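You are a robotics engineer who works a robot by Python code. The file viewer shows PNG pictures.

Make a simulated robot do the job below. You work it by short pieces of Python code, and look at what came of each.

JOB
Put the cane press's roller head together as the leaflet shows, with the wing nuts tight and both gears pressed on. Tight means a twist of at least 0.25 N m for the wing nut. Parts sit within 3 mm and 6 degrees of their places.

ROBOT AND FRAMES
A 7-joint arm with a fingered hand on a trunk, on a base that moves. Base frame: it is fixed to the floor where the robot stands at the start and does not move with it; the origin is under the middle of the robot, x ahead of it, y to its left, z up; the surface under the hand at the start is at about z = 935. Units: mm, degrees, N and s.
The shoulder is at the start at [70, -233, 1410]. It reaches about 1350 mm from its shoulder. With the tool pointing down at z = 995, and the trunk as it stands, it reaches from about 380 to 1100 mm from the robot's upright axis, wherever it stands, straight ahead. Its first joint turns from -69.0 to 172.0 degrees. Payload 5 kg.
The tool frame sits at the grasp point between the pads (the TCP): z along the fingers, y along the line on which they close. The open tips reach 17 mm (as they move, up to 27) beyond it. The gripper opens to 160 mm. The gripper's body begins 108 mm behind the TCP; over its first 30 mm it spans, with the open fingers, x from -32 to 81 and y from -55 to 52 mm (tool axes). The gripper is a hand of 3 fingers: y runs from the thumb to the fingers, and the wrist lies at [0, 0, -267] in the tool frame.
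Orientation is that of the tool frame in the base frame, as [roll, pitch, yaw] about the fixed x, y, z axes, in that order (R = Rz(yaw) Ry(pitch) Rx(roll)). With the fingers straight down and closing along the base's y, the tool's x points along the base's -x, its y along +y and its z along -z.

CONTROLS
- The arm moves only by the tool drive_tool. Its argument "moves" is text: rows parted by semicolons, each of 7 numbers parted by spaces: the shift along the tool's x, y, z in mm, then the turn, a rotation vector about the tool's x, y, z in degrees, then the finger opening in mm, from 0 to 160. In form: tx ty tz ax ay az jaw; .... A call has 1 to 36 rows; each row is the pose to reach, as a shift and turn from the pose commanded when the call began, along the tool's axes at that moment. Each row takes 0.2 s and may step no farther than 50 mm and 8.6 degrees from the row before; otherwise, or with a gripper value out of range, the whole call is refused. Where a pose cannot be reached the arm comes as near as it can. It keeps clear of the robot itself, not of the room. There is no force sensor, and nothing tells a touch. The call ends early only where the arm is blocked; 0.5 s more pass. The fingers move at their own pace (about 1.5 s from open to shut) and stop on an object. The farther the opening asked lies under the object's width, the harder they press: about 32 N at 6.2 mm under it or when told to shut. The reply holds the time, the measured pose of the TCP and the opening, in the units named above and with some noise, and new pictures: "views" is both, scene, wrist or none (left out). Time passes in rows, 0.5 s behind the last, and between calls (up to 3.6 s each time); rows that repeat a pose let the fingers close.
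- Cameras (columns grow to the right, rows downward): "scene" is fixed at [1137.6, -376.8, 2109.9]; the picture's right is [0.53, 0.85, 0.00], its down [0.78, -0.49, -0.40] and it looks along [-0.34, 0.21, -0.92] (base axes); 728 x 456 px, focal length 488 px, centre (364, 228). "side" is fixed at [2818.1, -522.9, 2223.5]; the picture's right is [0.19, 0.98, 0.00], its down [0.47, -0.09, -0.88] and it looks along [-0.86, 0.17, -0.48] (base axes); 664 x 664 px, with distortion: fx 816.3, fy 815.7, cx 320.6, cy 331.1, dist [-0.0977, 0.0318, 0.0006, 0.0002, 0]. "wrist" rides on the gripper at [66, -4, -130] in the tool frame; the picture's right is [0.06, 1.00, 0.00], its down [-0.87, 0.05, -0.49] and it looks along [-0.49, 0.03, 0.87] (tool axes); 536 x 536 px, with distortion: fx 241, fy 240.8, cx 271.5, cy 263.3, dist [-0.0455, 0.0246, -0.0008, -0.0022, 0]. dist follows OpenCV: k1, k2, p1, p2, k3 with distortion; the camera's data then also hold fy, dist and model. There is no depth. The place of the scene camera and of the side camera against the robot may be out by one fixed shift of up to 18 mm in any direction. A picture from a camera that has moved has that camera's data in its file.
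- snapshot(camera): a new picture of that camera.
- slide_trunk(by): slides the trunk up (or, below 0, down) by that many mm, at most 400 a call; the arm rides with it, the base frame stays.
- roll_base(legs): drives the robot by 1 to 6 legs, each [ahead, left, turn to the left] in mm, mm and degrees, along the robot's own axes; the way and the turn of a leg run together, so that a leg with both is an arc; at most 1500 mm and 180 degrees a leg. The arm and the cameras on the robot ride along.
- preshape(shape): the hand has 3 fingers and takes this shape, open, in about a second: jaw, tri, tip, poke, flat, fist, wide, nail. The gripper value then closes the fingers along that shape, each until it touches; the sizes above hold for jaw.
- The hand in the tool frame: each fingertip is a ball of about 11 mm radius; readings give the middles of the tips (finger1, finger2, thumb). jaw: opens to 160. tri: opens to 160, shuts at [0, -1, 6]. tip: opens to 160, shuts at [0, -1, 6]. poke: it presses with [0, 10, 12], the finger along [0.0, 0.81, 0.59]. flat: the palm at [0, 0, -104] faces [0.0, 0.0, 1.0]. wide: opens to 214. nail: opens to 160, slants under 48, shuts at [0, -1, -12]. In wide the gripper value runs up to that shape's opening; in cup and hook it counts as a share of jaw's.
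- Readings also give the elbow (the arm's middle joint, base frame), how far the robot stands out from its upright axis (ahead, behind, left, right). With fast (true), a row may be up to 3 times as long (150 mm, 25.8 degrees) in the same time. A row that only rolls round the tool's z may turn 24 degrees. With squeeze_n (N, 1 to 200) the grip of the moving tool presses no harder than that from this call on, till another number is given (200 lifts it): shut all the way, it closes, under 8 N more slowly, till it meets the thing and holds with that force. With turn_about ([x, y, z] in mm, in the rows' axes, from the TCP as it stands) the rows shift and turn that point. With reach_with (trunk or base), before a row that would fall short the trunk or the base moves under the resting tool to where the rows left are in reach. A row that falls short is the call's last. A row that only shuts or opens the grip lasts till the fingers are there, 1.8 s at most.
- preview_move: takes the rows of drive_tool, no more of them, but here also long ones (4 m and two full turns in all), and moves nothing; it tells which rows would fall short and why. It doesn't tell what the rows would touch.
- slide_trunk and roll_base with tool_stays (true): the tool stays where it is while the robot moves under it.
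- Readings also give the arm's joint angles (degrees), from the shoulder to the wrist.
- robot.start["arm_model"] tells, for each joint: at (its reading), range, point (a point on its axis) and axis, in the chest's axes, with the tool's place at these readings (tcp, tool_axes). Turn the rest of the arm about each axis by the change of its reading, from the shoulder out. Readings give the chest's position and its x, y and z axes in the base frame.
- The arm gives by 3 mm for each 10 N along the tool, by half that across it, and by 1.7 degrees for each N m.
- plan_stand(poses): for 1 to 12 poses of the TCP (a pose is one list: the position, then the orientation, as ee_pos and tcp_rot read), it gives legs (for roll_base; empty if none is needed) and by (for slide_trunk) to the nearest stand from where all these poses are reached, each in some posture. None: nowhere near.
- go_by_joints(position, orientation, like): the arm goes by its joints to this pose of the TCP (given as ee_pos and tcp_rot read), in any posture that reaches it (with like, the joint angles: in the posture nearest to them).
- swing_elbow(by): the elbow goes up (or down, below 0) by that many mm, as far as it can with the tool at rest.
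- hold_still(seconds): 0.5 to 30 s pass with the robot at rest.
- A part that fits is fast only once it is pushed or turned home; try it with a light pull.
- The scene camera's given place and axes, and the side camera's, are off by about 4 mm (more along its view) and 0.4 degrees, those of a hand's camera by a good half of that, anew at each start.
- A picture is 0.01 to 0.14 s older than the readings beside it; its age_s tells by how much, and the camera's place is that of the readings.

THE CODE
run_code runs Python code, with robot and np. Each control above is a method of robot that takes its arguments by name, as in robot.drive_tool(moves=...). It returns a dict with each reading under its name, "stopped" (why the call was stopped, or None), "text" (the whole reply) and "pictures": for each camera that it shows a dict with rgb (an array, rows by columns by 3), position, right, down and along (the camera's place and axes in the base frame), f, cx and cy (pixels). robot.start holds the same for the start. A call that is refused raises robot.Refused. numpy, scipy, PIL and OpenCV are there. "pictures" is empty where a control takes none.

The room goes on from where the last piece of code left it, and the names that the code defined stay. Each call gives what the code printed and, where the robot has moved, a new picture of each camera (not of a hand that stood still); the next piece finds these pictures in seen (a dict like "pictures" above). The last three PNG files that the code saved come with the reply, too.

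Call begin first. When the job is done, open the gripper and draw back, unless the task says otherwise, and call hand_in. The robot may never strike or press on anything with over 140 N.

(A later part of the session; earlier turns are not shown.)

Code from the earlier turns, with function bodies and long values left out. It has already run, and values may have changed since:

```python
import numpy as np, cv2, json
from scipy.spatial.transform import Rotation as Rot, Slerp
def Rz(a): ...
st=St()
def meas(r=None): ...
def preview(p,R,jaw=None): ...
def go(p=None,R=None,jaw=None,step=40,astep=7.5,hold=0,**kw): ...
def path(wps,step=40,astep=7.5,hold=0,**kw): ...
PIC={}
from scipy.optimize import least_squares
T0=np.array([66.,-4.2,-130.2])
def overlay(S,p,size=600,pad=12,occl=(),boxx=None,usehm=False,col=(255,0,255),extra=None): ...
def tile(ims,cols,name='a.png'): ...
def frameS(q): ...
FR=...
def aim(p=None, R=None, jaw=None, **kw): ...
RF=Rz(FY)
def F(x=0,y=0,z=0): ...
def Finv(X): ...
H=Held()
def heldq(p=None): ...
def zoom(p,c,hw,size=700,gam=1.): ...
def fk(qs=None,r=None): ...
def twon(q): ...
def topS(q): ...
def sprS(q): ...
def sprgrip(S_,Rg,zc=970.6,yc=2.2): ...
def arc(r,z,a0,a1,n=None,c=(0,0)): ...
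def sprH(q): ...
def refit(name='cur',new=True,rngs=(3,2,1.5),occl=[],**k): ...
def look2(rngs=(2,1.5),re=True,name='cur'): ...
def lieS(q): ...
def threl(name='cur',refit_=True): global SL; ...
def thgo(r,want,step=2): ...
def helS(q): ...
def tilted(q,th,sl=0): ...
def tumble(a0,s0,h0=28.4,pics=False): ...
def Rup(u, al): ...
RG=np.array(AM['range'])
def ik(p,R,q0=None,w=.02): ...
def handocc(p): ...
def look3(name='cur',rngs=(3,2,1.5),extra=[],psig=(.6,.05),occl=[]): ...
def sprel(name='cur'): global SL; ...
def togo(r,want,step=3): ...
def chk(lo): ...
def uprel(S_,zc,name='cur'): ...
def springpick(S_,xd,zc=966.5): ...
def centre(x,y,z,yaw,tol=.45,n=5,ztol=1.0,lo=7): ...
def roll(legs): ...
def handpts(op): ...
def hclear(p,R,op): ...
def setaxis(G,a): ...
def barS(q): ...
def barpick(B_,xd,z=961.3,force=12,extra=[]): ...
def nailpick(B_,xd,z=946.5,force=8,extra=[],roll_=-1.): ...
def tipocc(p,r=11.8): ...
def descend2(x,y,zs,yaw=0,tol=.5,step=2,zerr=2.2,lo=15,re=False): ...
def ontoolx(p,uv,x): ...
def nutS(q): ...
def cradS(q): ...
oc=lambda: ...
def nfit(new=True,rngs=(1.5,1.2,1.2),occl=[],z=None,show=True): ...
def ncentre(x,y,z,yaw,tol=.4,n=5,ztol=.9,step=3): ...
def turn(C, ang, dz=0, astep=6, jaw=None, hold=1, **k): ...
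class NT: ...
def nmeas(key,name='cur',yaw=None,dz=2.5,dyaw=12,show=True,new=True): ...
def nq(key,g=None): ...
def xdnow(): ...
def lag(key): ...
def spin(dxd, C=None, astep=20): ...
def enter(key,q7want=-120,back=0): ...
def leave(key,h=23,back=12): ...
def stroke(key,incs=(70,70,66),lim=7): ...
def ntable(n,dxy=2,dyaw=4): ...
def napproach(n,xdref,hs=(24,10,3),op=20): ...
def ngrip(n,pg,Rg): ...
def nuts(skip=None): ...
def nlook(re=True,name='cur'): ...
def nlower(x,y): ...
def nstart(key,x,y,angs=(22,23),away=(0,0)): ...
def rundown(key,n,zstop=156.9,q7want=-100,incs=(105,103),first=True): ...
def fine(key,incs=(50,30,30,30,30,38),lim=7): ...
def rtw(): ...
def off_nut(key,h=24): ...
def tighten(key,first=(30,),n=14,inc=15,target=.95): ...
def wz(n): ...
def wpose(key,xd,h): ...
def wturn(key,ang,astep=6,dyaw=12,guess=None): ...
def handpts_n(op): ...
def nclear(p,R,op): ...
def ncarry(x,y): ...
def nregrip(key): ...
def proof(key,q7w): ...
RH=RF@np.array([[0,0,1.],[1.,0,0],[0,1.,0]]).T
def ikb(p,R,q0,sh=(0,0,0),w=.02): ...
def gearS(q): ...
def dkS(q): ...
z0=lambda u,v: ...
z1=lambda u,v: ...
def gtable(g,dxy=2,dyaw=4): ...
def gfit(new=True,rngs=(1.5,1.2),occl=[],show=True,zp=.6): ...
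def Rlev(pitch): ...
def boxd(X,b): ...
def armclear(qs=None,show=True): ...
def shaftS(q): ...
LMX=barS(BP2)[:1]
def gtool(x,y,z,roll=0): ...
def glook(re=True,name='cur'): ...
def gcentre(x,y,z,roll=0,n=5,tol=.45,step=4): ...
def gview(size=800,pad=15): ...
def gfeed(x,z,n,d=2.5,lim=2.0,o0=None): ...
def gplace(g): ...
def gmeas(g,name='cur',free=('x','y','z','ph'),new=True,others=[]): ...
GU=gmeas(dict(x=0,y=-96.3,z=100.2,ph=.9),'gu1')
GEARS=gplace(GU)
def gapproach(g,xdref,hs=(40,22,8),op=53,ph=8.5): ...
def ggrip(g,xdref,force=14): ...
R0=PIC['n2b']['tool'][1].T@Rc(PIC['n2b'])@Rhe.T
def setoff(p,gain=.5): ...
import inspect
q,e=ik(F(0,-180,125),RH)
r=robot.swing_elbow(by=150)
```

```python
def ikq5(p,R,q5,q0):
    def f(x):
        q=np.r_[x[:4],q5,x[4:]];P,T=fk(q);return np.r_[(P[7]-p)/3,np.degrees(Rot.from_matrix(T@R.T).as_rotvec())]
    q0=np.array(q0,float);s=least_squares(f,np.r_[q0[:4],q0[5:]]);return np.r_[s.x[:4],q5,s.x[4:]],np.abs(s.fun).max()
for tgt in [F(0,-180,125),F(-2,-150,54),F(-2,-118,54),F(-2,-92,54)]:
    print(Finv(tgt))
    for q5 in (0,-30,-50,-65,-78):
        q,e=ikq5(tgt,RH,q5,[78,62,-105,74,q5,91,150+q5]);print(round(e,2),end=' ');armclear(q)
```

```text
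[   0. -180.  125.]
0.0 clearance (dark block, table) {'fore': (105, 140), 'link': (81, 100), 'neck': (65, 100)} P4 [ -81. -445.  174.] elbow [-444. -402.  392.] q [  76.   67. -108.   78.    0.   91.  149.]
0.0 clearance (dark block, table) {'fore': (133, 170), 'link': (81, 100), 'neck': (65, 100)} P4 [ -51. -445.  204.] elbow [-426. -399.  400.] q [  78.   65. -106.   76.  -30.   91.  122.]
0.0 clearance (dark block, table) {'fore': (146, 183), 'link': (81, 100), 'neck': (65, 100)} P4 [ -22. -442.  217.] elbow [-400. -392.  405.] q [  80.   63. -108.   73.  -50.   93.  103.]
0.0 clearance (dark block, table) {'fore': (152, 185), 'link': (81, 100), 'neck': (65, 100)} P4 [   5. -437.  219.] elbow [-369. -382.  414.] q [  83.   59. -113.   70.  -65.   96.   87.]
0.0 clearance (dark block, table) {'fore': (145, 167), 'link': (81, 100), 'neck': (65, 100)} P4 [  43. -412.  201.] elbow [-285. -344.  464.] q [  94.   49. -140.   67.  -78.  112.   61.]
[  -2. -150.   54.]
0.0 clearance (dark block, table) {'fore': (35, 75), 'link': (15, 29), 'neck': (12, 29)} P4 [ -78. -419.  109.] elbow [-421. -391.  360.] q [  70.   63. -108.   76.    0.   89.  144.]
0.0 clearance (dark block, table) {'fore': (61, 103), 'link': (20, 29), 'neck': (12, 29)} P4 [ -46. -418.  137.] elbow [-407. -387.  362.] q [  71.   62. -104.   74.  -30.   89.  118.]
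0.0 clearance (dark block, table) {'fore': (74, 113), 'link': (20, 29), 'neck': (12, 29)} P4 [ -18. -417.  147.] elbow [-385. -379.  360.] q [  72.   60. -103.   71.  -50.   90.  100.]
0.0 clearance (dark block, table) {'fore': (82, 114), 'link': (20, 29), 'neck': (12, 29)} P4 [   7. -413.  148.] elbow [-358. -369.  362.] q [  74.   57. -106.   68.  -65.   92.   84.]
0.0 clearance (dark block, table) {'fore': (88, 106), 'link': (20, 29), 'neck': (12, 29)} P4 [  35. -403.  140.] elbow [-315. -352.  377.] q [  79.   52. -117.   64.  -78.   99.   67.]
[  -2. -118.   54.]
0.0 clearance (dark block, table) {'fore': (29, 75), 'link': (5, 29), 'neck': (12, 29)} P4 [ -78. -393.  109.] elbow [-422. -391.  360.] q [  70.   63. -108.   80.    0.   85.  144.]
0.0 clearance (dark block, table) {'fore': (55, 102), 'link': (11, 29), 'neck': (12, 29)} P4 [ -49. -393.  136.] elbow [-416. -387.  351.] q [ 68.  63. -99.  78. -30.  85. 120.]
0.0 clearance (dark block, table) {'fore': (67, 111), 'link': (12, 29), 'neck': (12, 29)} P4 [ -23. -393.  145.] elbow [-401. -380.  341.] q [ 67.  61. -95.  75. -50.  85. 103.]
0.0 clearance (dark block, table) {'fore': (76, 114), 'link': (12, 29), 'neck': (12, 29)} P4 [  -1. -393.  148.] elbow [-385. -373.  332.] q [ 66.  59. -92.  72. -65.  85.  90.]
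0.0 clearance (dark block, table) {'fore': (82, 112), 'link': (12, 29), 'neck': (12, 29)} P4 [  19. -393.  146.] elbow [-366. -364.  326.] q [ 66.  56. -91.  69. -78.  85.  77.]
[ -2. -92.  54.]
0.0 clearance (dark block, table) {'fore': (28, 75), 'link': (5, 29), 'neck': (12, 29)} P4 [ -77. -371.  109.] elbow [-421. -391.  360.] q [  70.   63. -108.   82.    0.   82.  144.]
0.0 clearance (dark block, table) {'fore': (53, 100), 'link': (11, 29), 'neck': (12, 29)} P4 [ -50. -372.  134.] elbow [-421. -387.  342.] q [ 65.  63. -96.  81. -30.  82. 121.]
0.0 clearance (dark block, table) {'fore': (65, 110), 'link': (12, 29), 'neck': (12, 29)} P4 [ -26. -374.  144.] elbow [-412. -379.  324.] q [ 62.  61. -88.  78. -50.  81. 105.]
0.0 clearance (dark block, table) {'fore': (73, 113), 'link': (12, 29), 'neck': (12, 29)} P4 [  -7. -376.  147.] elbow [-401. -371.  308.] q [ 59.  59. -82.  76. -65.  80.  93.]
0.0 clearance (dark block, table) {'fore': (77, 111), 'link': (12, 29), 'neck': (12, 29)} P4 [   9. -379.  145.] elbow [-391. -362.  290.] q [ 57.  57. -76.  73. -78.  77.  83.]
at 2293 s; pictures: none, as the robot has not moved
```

```python
q0=np.array(st.last['joint angles']);tg=F(0,-200,150)
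q1,e=ikq5(tg,RH,-55,[80,63,-108,73,-55,93,100])
for s in np.linspace(0,1,7):
    P,T=fk(q0+(q1-q0)*s);print(Finv(P[7]).round(),np.degrees(Rot.from_matrix(T@RH.T).as_rotvec()).round(1))
print(q1, Rot.from_matrix(RH).as_euler('xyz',degrees=True))
```

```text
[  -9. -177.  125.] [ 0.3 -0.4 -1.2]
[  -7. -180.  120.] [-0.2 -0.3 -0.1]
[  -6. -184.  119.] [-0.4 -0.3  0.7]
[  -5. -188.  121.] [-0.4 -0.2  1.1]
[  -4. -192.  127.] [-0.3 -0.1  1.2]
[  -3. -196.  137.] [-0.1 -0.   0.8]
[  -0. -200.  150.] [ 0.  0. -0.]
[  86.25   61.62 -114.75   71.6   -55.     96.62   97.73] [-77.36 -90.     0.  ]
at 2293 s; pictures: none, as the robot has not moved
```

```python
eul=[-77.36,-90.,0.]
assert np.abs(Rot.from_euler('xyz',eul,degrees=True).as_matrix()-RH).max()<.01
r=robot.go_by_joints(position=[float(x) for x in tg],orientation=eul,like=[float(x) for x in q1]);st.last=r;print(r['text'])
r=robot.hold_still(seconds=1);st.last=r
p_,R_=meas();print(Finv(p_),np.degrees(Rot.from_matrix(R_@RH.T).as_rotvec()));armclear()
```

```text
time_s: 2295.6
ee_pos: [757.9, -269.5, 1110.3]
tcp_rot: [1.4, -89.9, -78.4]
opening: 35.6
shape: nail
fingertips: [[14.9, 28.0, -11.5], [-14.0, 29.0, -10.9], [-0.5, -29.3, -14.5]]
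joint angles: [77.5, 68.3, -107.7, 78.2, 3.9, 92.5, 154.1]
elbow: [360.0, -563.9, 1365.7]
trunk travel left (down, up): [-818.0, 122.0]
robot x, y, heading: [64.1, 182.0, -0.7]
stands out: [820.0, 280.0, 280.0, 832.0]
chest position: [64.3, 171.3, 1429.9]
chest axes: [[1.0, -0.0047, -0.0038], [0.0047, 1.0, 0.0062], [0.0037, -0.0063, 1.0]]
[   0.01 -201.01  149.04] [0.29 0.06 0.26]
clearance (dark block, table) {'fore': (129, 160), 'link': (111, 128), 'neck': (91, 128)} P4 [ -90. -460.  194.] elbow [-457. -406.  402.] q [  77.   68. -108.   78.    4.   92.  154.]
at 2297 s; pictures: scene, wrist, side
```

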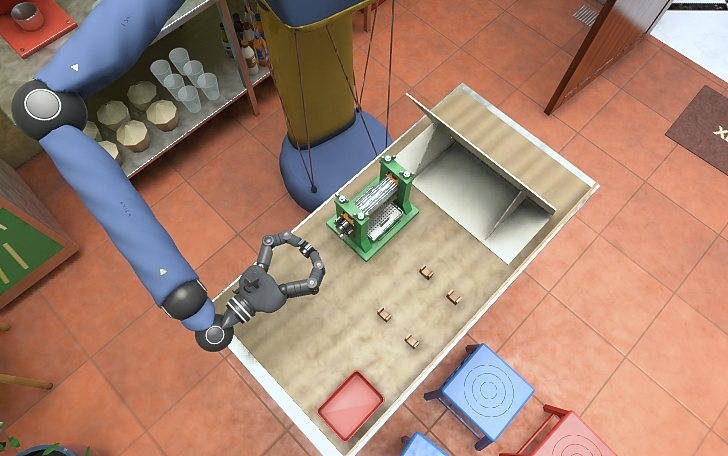

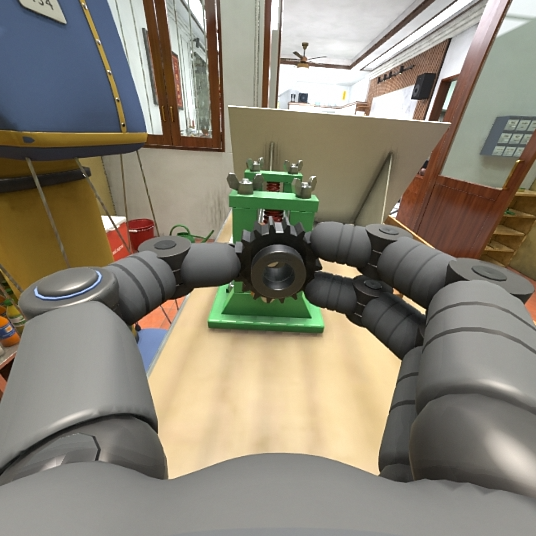

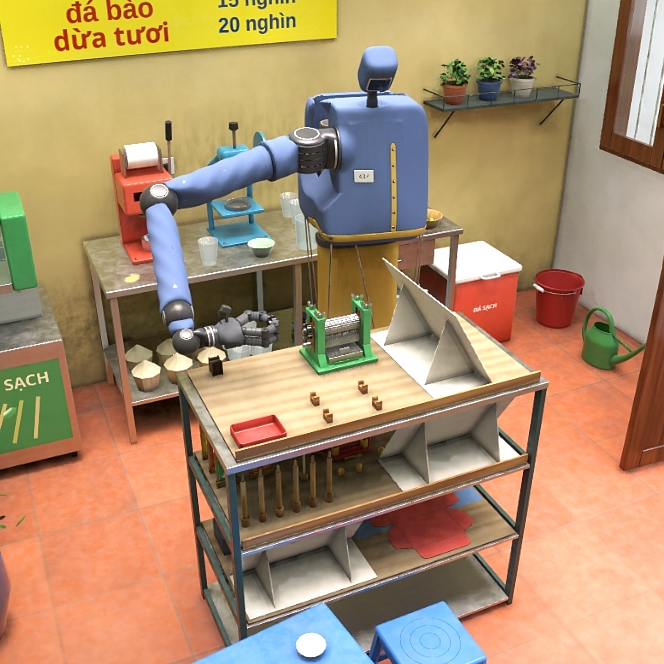

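```python
st.p,st.R=tg.copy(),RH.copy();st.off=np.zeros(3);st.roff=np.eye(3)
for a in (8,14,20):
    Ra=Rz(-a)@RH
    for q5 in (4,-30,-50,-60):
        q,e=ikq5(F(30,-190,150),Ra,q5,[70,65,-95,76,q5,80,150+q5]);print(a,round(e,2),end=' ');armclear(q)
print(RF.T@Rz(-14)@RH)
```

```text
8 0.0 clearance (dark block, table) {'fore': (119, 153), 'link': (102, 125), 'neck': (88, 125)} P4 [ -94. -452.  187.] elbow [-469. -406.  382.] q [ 70.  69. -98.  79.   4.  84. 157.]
8 0.0 clearance (dark block, table) {'fore': (154, 188), 'link': (102, 125), 'neck': (88, 125)} P4 [ -68. -456.  222.] elbow [-463. -403.  370.] q [ 67.  68. -87.  78. -30.  84. 130.]
8 0.0 clearance (dark block, table) {'fore': (168, 202), 'link': (102, 125), 'neck': (88, 125)} P4 [ -45. -460.  236.] elbow [-448. -398.  360.] q [ 65.  66. -82.  75. -50.  83. 113.]
8 0.0 clearance (dark block, table) {'fore': (174, 206), 'link': (102, 125), 'neck': (88, 125)} P4 [ -32. -462.  240.] elbow [-437. -394.  355.] q [ 65.  65. -79.  73. -60.  83. 105.]
14 0.0 clearance (dark block, table) {'fore': (119, 152), 'link': (94, 125), 'neck': (81, 125)} P4 [-122. -448.  186.] elbow [-501. -410.  376.] q [ 65.  72. -92.  83.   4.  78. 157.]
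14 0.0 clearance (dark block, table) {'fore': (149, 183), 'link': (94, 125), 'neck': (81, 125)} P4 [-100. -455.  217.] elbow [-504. -404.  342.] q [ 53.  70. -70.  82. -30.  77. 133.]
14 0.0 clearance (dark block, table) {'fore': (163, 196), 'link': (94, 125), 'neck': (81, 125)} P4 [ -82. -462.  230.] elbow [-494. -396.  317.] q [ 48.  68. -59.  79. -50.  75. 118.]
14 0.0 clearance (dark block, table) {'fore': (169, 200), 'link': (94, 125), 'neck': (81, 125)} P4 [ -73. -467.  234.] elbow [-486. -390.  302.] q [ 46.  66. -53.  78. -60.  73. 111.]
20 0.0 clearance (dark block, table) {'fore': (123, 150), 'link': (90, 125), 'neck': (78, 125)} P4 [-149. -441.  184.] elbow [-531. -412.  370.] q [ 58.  74. -84.  87.   4.  71. 157.]
20 0.0 clearance (dark block, table) {'fore': (146, 178), 'link': (90, 125), 'neck': (78, 125)} P4 [-131. -450.  212.] elbow [-542. -399.  314.] q [ 38.  71. -52.  86. -30.  70. 135.]
20 0.0 clearance (dark block, table) {'fore': (158, 189), 'link': (90, 125), 'neck': (78, 125)} P4 [-117. -460.  223.] elbow [-534. -386.  274.] q [ 32.  67. -37.  83. -50.  67. 122.]
20 0.0 clearance (dark block, table) {'fore': (162, 192), 'link': (90, 125), 'neck': (78, 125)} P4 [-110. -466.  226.] elbow [-526. -376.  252.] q [ 30.  64. -30.  82. -60.  64. 116.]
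[[ 0.    0.97  0.24]
 [ 0.   -0.24  0.97]
 [ 1.    0.    0.  ]]
at 2297 s; pictures: none, as the robot has not moved
```

```python
go(F(30,-190,150),Rz(-14)@RH,step=15,astep=4,hold=1);chk(30);armclear()
P,T=fk(None);dz=float(Finv(P[3])[2]-310)
r=robot.swing_elbow(by=-dz);st.last=r;armclear()
go(F(0,-180,135),RH,step=10,astep=3,hold=1);chk(30);armclear()
```

```text
t 2297.8 pos [ 784.3 -252.7 1110.2] err [-0.35 -0.61 -0.76] rerr [-0.05  0.19 -0.04] open 35.6 q [ 65.4  72.5 -92.   84.4   3.1  77.  156.6] stop None
clearance (dark block, table) {'fore': (125, 158), 'link': (98, 131), 'neck': (86, 131)} P4 [-125. -445.  192.] elbow [-505. -411.  381.] q [ 65.  72. -92.  84.   3.  77. 157.]
clearance (dark block, table) {'fore': (172, 204), 'link': (98, 131), 'neck': (86, 131)} P4 [ -80. -465.  238.] elbow [-494. -391.  304.] q [ 44.  66. -51.  79. -58.  73. 113.]
t 2302.2 pos [ 753.4 -249.  1095.9] err [ 0.21 -0.1  -0.06] rerr [ 0.04 -0.09  0.16] open 35.6 q [  81.6   63.1 -107.3   74.6  -56.2   92.4   98.5] stop None
clearance (dark block, table) {'fore': (162, 199), 'link': (91, 115), 'neck': (77, 115)} P4 [ -18. -441.  233.] elbow [-403. -395.  410.] q [  82.   63. -107.   75.  -56.   92.   98.]
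at 2302 s; pictures: scene, wrist, side
```

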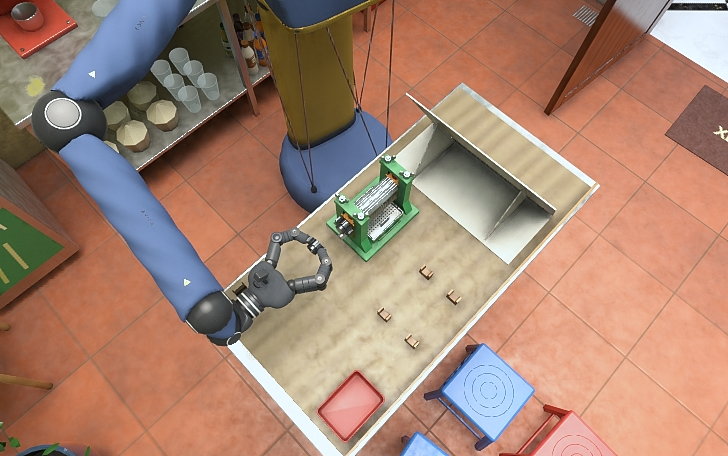

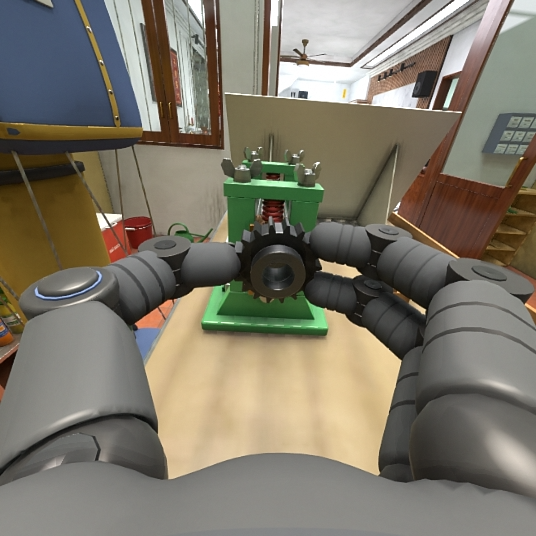

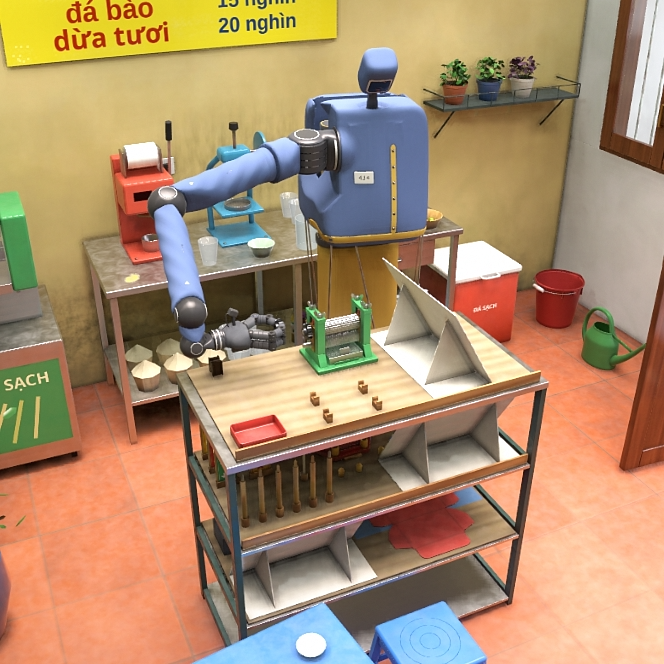

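```python
go(F(0,-168,75),RH,step=12,hold=2);chk(30);armclear()
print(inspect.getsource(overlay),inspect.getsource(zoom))
p=look3('cur',rngs=(7,5,3,2,1.5),extra=LMX,occl=nuts()+GEARS,psig=(3,.3))
print('off',st.off@RF,'roff',np.degrees(Rot.from_matrix(st.roff).as_rotvec()),'d',look3.d@RF)
```

```text
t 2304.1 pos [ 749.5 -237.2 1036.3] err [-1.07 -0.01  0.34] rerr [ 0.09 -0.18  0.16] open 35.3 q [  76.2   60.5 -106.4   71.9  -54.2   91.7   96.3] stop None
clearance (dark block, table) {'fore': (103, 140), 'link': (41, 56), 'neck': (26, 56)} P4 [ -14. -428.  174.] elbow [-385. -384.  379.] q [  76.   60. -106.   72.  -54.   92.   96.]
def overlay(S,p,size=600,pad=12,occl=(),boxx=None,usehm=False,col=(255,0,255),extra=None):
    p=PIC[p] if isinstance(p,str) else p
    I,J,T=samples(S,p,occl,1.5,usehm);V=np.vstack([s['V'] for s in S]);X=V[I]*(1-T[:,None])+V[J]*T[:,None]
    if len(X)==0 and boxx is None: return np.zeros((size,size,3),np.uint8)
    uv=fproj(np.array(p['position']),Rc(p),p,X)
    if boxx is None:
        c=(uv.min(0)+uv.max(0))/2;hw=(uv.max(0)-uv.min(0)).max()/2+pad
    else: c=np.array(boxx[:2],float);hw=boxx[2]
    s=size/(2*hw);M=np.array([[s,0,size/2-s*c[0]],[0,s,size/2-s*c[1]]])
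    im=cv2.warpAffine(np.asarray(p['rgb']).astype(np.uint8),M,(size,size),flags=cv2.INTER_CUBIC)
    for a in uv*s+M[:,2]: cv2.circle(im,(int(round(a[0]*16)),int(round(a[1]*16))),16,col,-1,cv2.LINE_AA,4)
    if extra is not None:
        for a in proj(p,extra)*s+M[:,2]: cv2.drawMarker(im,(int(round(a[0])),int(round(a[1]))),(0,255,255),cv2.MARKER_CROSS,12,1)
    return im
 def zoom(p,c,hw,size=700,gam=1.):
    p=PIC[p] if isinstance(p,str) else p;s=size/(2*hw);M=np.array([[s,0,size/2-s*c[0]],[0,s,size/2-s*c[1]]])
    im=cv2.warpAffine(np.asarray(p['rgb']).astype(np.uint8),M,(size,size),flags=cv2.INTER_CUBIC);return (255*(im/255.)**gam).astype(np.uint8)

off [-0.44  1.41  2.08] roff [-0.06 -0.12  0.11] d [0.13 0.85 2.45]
at 2304 s; pictures: scene, wrist, side
```

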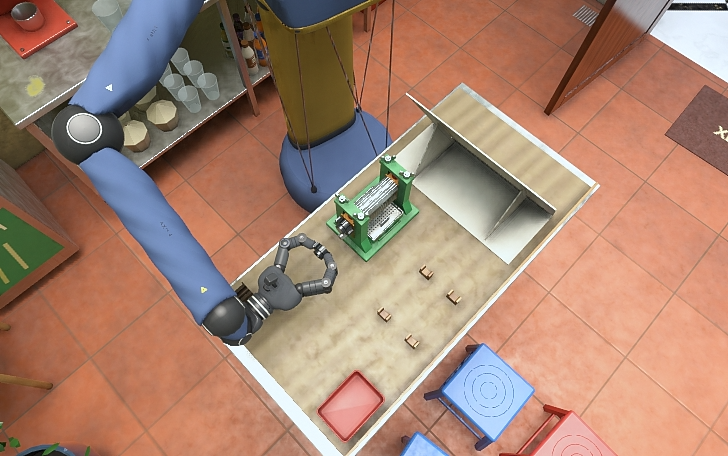

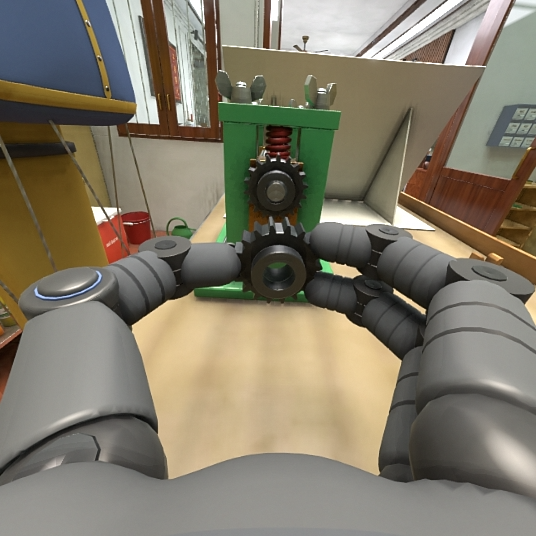

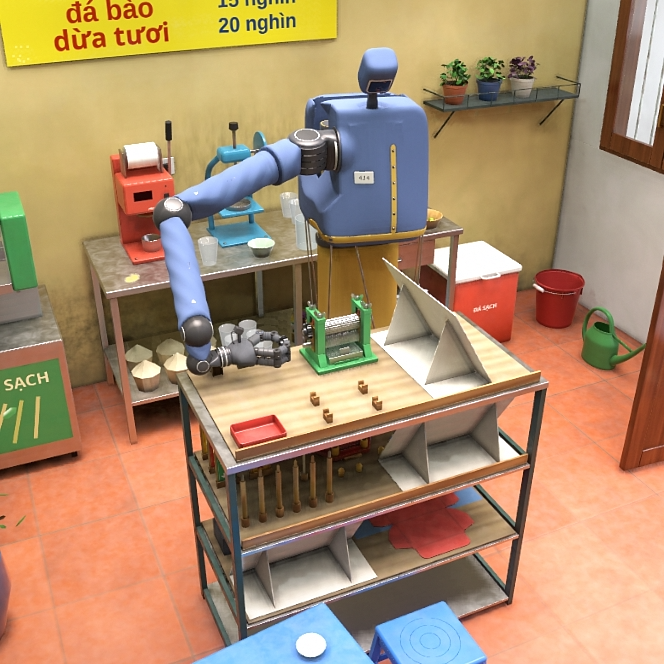

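```python
print(GU)
p=glook()
gu=gmeas(GU,new=False,others=H.model(heldq(p)));print(gu)
oc=H.model(heldq(p))+handocc(p)
tile([overlay(frameS(FR)+LMX+nuts(),'cur',600,occl=oc+GEARS,boxx=(275,190,125)),overlay(gplace(gu),'cur',600,occl=oc,boxx=(275,185,45)),overlay(gfit.S,'cur',600,occl=tipocc(p,11.3),boxx=(275,262,55)),zoom('cur',(275,185),45,600,gam=.6)],2)
```

```text
{'x': 0.4709097819878938, 'y': -96.1584173362923, 'z': 100.7173311702687, 'ph': 0.9022187190952763}
 gear [   1.35 -171.51   76.24] tilt [ 3.34 -0.84] phase 8.8 | G [-0.08  1.86 -4.9 ] off [-0.52  1.39  1.32] vis-read [0.05 0.82 1.7 ] open 35.3
n 313 med 0.27 x=0.13(0.08) y=-96.70(0.90) z=100.50(0.16) ph=0.95(0.16) 
{'x': 0.12746797234275645, 'y': -96.69529010896875, 'z': 100.49594574594246, 'ph': 0.9475379489564785}
at 2304 s; pictures: a.png
```

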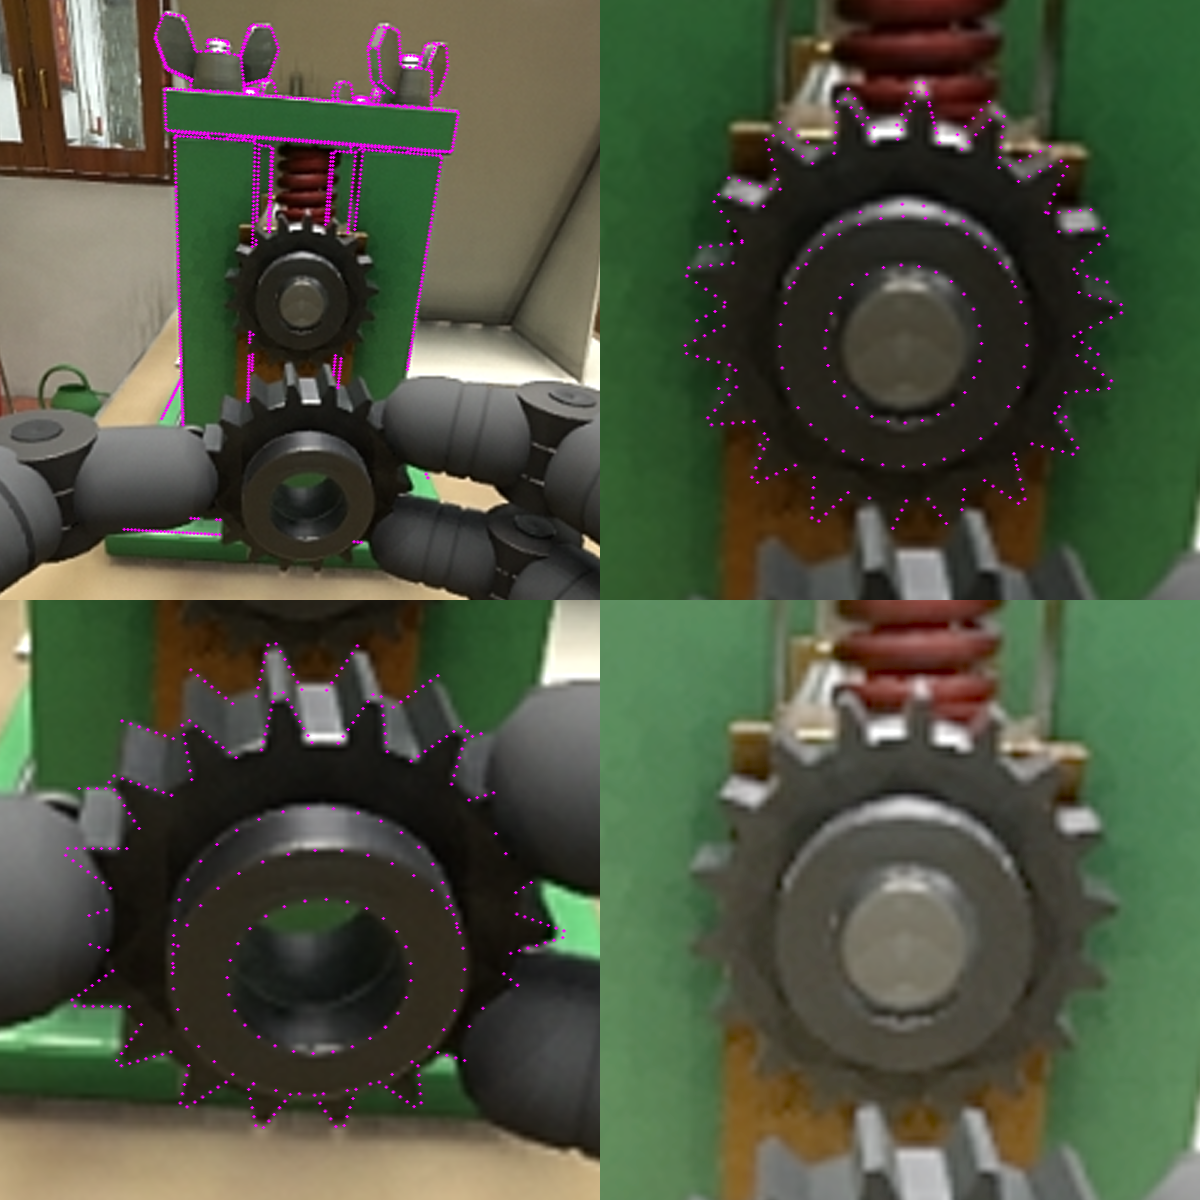

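```python
for i in range(2): glook()
pp,RR=gtool(-.3,-150,54.6,0);print(Finv(pp),np.degrees(Rot.from_matrix(RH.T@RR).as_rotvec()))
q,e=ik(pp,RR);armclear(q)
q,e=ik(*gtool(-.3,-96,54.6,0));armclear(q)
```

```text
gear [   1.34 -171.3    76.08] tilt [ 3.39 -0.78] phase 8.9 | G [-0.23  1.85 -4.67] off [-0.52  1.37  1.3 ] vis-read [0.05 0.8  1.68] open 35.3
 gear [   1.35 -171.2    76.01] tilt [ 3.39 -0.74] phase 8.9 | G [-0.29  1.86 -4.58] off [-0.52  1.38  1.3 ] vis-read [0.05 0.81 1.68] open 35.3
[  -1.9  -145.32   54.84] [-3.22 -0.69 -0.  ]
clearance (dark block, table) {'fore': (75, 116), 'link': (9, 33), 'neck': (2, 32)} P4 [ -34. -420.  150.] elbow [-417. -386.  334.] q [ 64.  62. -90.  74. -54.  84. 101.]
clearance (dark block, table) {'fore': (62, 109), 'link': (1, 33), 'neck': (1, 32)} P4 [ -52. -376.  143.] elbow [-444. -386.  310.] q [ 56.  64. -80.  82. -45.  77. 112.]
at 2304 s; pictures: none, as the robot has not moved
```

```python
GT=np.array([1.5,.8])
def gtool(x,y,z,roll=0):
    Ra=RH@Rz(roll);a=Ra@H.G[1][:,2];w=RF@np.array([np.sin(np.radians(GT[0])),-1,np.sin(np.radians(GT[1]))]);w/=np.linalg.norm(w)
    ax=np.cross(a,w);Rt=Rot.from_rotvec(ax/np.linalg.norm(ax)*np.arcsin(np.linalg.norm(ax))).as_matrix()@Ra
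    P=F(x,y,z)-Rt@H.G[0]
    assert np.linalg.norm(Finv(P)-[x,y,z])<12 and np.degrees(np.linalg.norm(Rot.from_matrix(RH.T@Rt).as_rotvec()))<8
    return P,Rt
def gcentre(x,y,z,roll=0,n=5,tol=.45,step=4):
    for i in range(n):
        aim(*gtool(x,y,z,roll),step=step,hold=1,verbose=False);chk(30);glook()
        if max(abs(H.loc[0]-x),abs(H.loc[2]-z))<tol and np.abs(H.tilt-GT).max()<.7: return True
    return False
for y in (-150,-120,-96):
    q,e=ik(*gtool(-.3,y,54.6,0));armclear(q)
aim(*gtool(-.3,-150,54.6,0),step=6,hold=1);chk(30);armclear();p=glook()
```

```text
clearance (dark block, table) {'fore': (80, 121), 'link': (15, 37), 'neck': (9, 35)} P4 [ -24. -417.  155.] elbow [-403. -384.  347.] q [ 68.  61. -96.  74. -55.  85.  99.]
clearance (dark block, table) {'fore': (72, 118), 'link': (9, 37), 'neck': (9, 35)} P4 [ -34. -394.  152.] elbow [-421. -385.  329.] q [ 63.  62. -88.  78. -51.  81. 105.]
clearance (dark block, table) {'fore': (68, 115), 'link': (9, 37), 'neck': (9, 35)} P4 [ -41. -375.  149.] elbow [-432. -385.  319.] q [ 59.  63. -84.  81. -47.  77. 110.]
t 2305.6 pos [ 744.4 -217.5 1015.6] err [-0.05 -0.73  1.17] rerr [-0.16  0.02  0.03] open 35.3 q [ 67.2  61.9 -93.4  74.2 -57.2  84.   97.2] stop None
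clearance (dark block, table) {'fore': (85, 127), 'link': (15, 42), 'neck': (9, 41)} P4 [ -27. -418.  161.] elbow [-409. -386.  345.] q [ 67.  62. -93.  74. -57.  84.  97.]
 gear [  -0.56 -150.61   55.13] tilt [1.26 1.  ] phase 9.4 | G [-0.37  1.89 -4.51] off [-0.8   0.71  1.9 ] vis-read [-0.24  1.31  0.84] open 35.3
at 2306 s; pictures: scene, wrist, side
```

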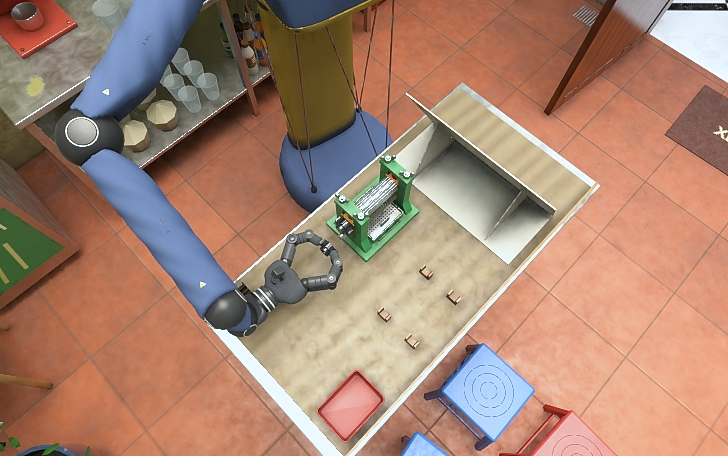

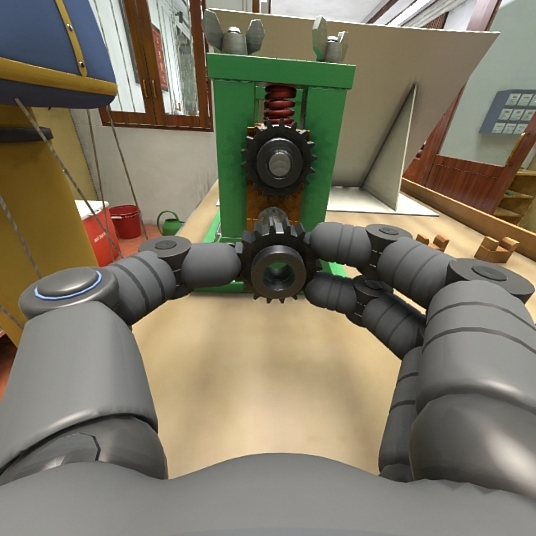

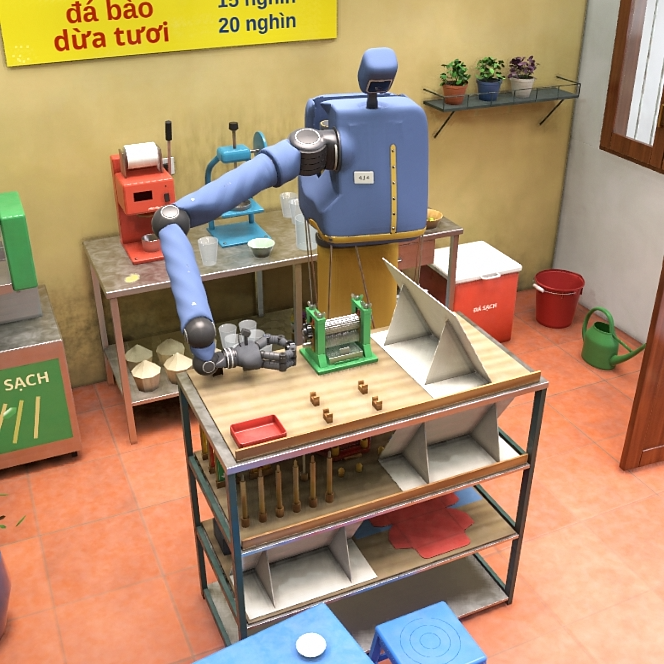

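```python
gu=gmeas(GU,new=False,others=H.model(heldq(p)))
aim(*gtool(-.3,-133,54.6,0),step=4,hold=1,verbose=False);chk(30);p=glook()
print(gcentre(-.3,-123.5,54.6));armclear()
p=PIC['cur'];oc=H.model(heldq(p))+handocc(p)
sd=robot.snapshot(camera='side')['pictures']['side']
tile([overlay(frameS(FR)+LMX+GEARS,'cur',600,occl=oc,boxx=(275,180,135)),overlay(gfit.S,'cur',600,occl=tipocc(p,11.3),boxx=(275,250,65)),zoom('cur',(275,250),65,600,gam=.6),zoom(sd,(240,355),55,600,gam=.6)],2)
```

```text
n 361 med 0.26 x=0.11(0.08) y=-96.38(0.76) z=100.20(0.08) ph=1.07(0.11) 
 gear [   0.08 -132.27   53.16] tilt [1.49 0.72] phase 9.1 | G [-0.35  1.83 -4.63] off [-0.34  1.55  0.46] vis-read [-0.07  1.21  1.44] open 35.3
 gear [  -0.27 -123.96   54.3 ] tilt [1.35 0.52] phase 9.1 | G [-0.32  1.86 -4.58] off [-0.34  1.05  0.14] vis-read [0.16 0.66 1.45] open 35.3
True
clearance (dark block, table) {'fore': (78, 123), 'link': (8, 40), 'neck': (8, 39)} P4 [ -31. -398.  157.] elbow [-422. -384.  324.] q [ 61.  62. -85.  77. -57.  80. 100.]
at 2308 s; pictures: scene, wrist, side, a.png
```

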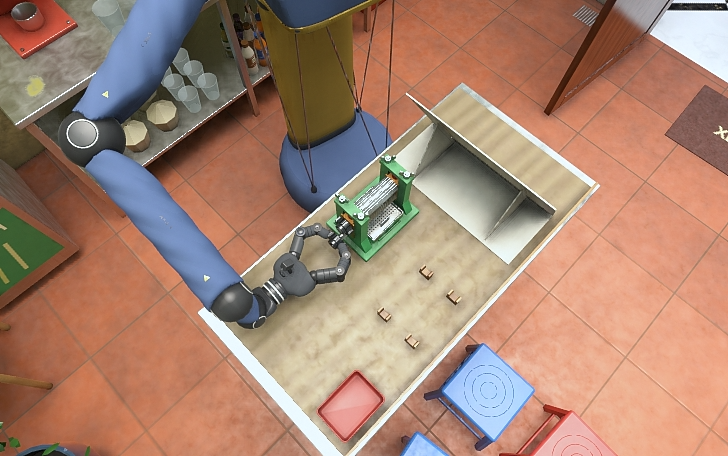

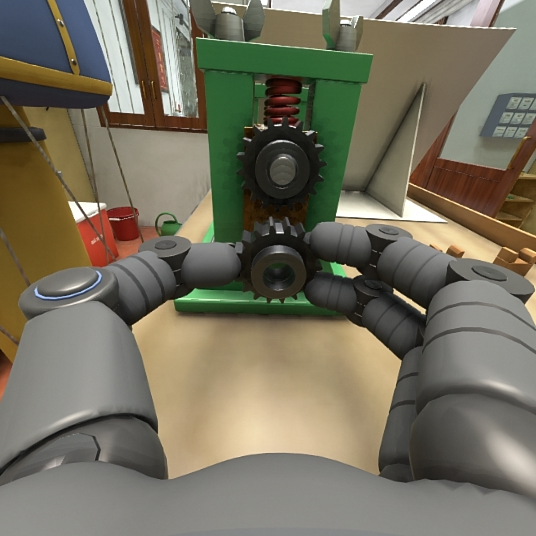

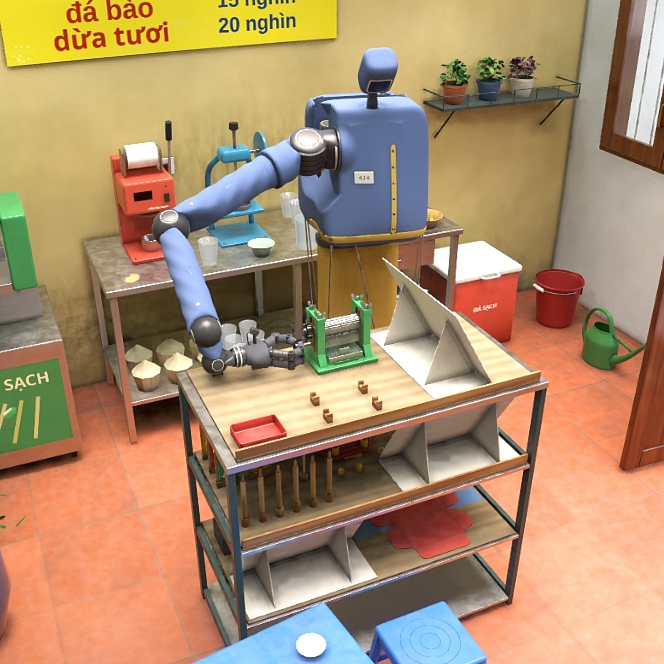

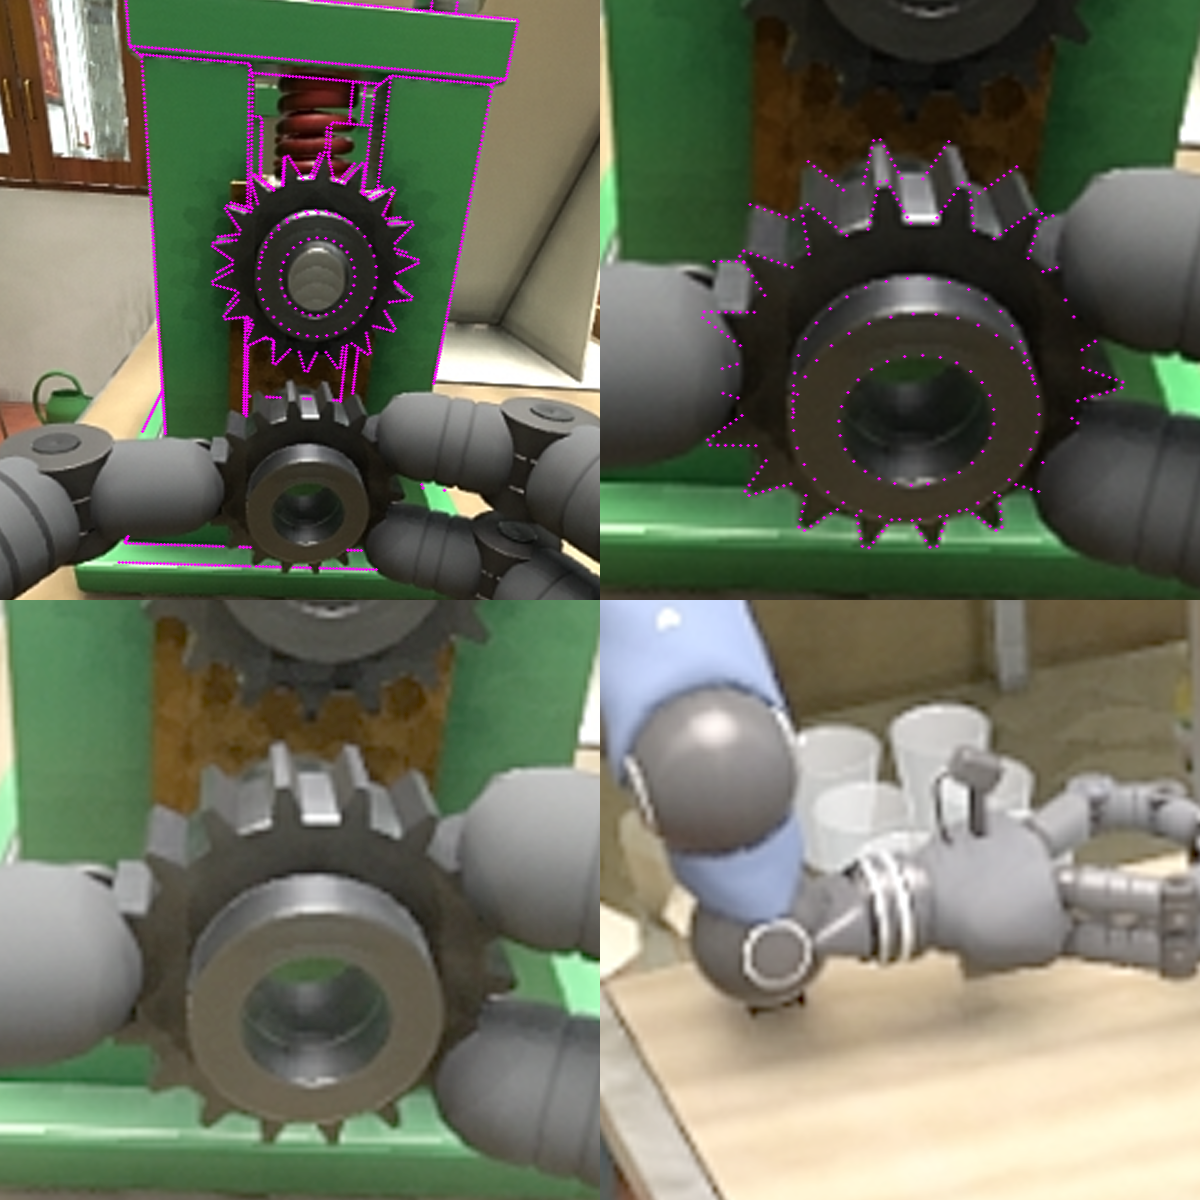

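```python
gfeed(-.3,54.6,5,o0=1.05);armclear()
```

```text
gear [  -0.34 -121.59   54.49] tilt [1.47 0.55] phase 9.1 | G [-0.28  1.84 -4.66] off [-0.37  0.99  0.14] vis-read [-1.05  0.92  1.03] open 35.3
 gear [   0.36 -119.48   54.72] tilt [1.36 0.54] phase 9.1 | G [-0.24  1.88 -4.71] off [0.27 0.65 0.28] vis-read [-1.05  1.13  1.46] open 35.3
 gear [   0.17 -116.43   55.18] tilt [1.27 0.47] phase 9.1 | G [-0.19  1.89 -4.79] off [0.39 1.29 0.75] vis-read [-0.4   0.44  1.43] open 35.3
 gear [  -0.71 -114.44   55.23] tilt [1.34 0.51] phase 9.1 | G [-0.15  1.88 -4.88] off [-0.26  0.86  1.04] vis-read [-0.66  0.93  1.31] open 35.3
 gear [  -0.58 -111.85   55.12] tilt [1.32 0.44] phase 9.0 | G [-0.14  1.91 -4.9 ] off [-0.36  0.97  1.22] vis-read [ 0.04 -0.18  1.29] open 35.3
clearance (dark block, table) {'fore': (76, 122), 'link': (7, 40), 'neck': (7, 39)} P4 [ -34. -389.  156.] elbow [-429. -383.  315.] q [ 59.  62. -81.  79. -57.  78. 101.]
at 2313 s; pictures: scene, wrist, side, a.png
```

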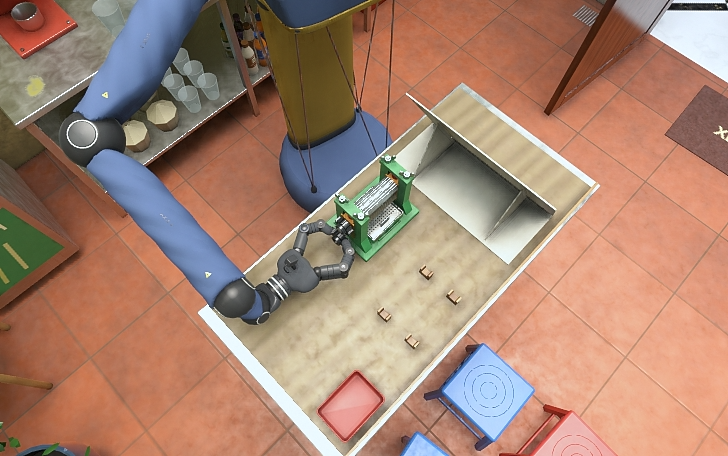

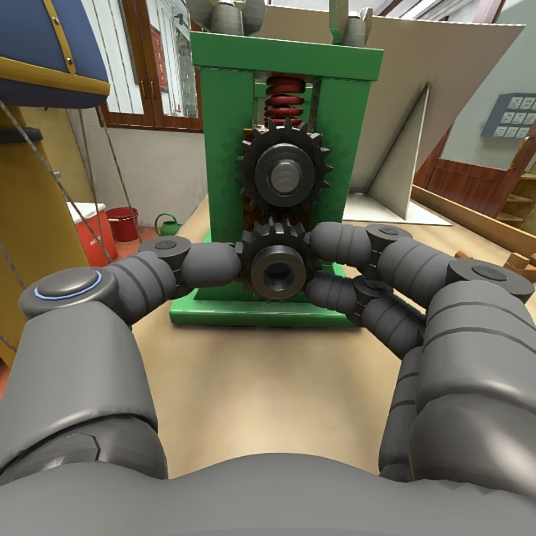

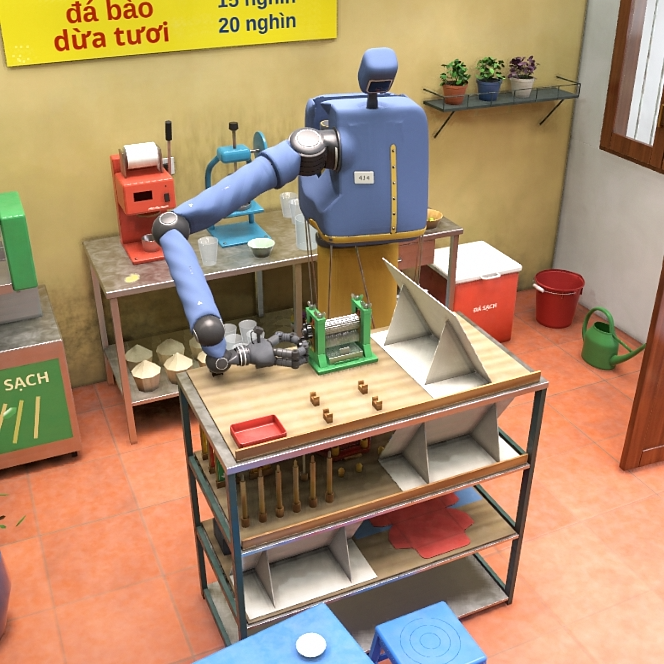

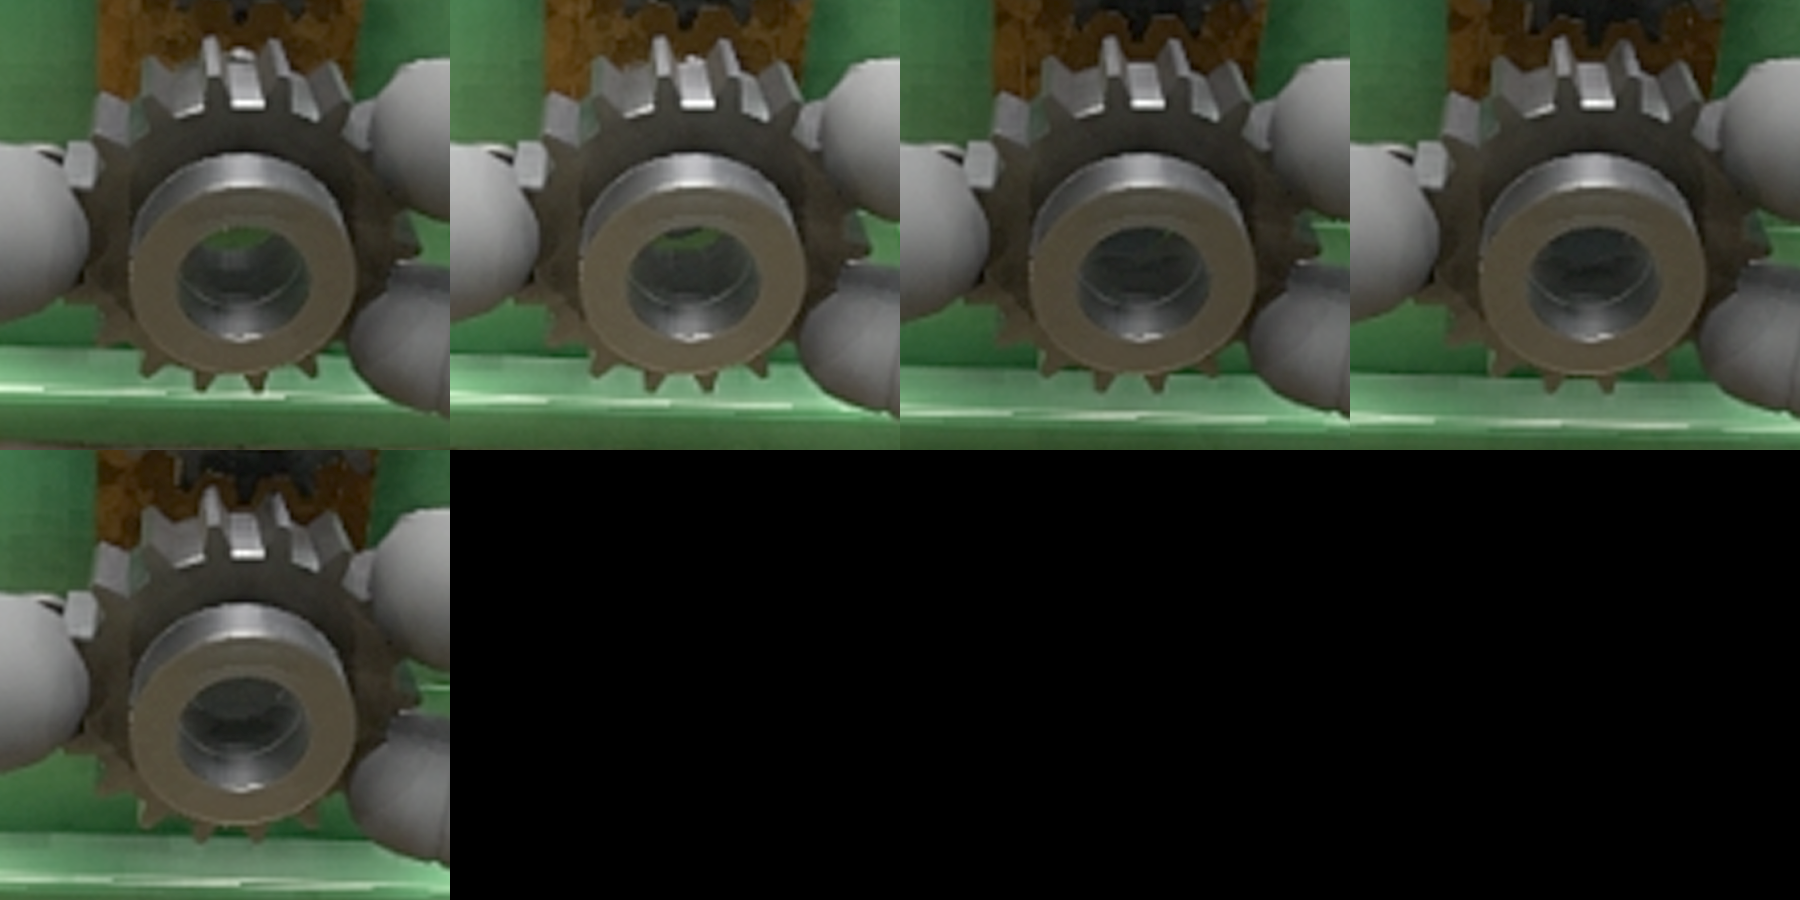

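```python
gfeed(-.3,55.3,7,o0=1.05);armclear()
```

```text
gear [  -0.23 -109.72   55.09] tilt [1.36 0.62] phase 9.0 | G [-0.12  1.92 -4.95] off [-0.16  0.65  1.08] vis-read [0.13 0.65 1.43] open 35.3
 gear [  -0.54 -107.56   55.27] tilt [1.58 0.66] phase 9.1 | G [-0.02  1.88 -5.16] off [-0.38  0.52  1.05] vis-read [-0.53  0.95  1.12] open 35.3
 gear [  -0.65 -105.16   55.01] tilt [1.61 0.87] phase 9.0 | G [ 0.13  1.95 -5.46] off [-0.68  0.71  0.63] vis-read [-1.21 -0.08  0.92] open 35.3
 gear [  -0.35 -102.61   55.  ] tilt [1.34 0.88] phase 9.0 | G [ 0.3   1.96 -6.08] off [-0.53  1.39  0.29] vis-read [-0.07  1.36  1.56] open 35.3
 gear [  -0.04 -100.87   55.77] tilt [1.32 0.7 ] phase 9.0 | G [ 0.53  1.96 -6.47] off [-0.25  1.01  0.67] vis-read [-0.54  0.15  1.43] open 35.3
 gear [ -0.14 -98.82  56.17] tilt [0.85 0.24] phase 9.0 | G [ 0.69  1.8  -6.7 ] off [-0.04  0.77  1.14] vis-read [-1.08  0.91  0.31] open 35.6
 gear [ -0.19 -98.56  55.8 ] tilt [0.64 0.19] phase 9.1 | G [ 0.74  1.68 -6.94] off [ 0.13 -1.22  1.01] vis-read [-1.11  0.92  0.34] open 35.3
stop: give 2.3
clearance (dark block, table) {'fore': (73, 120), 'link': (8, 40), 'neck': (8, 39)} P4 [ -37. -377.  154.] elbow [-436. -382.  303.] q [ 56.  62. -77.  81. -56.  76. 104.]
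at 2320 s; pictures: scene, wrist, side, a.png
```

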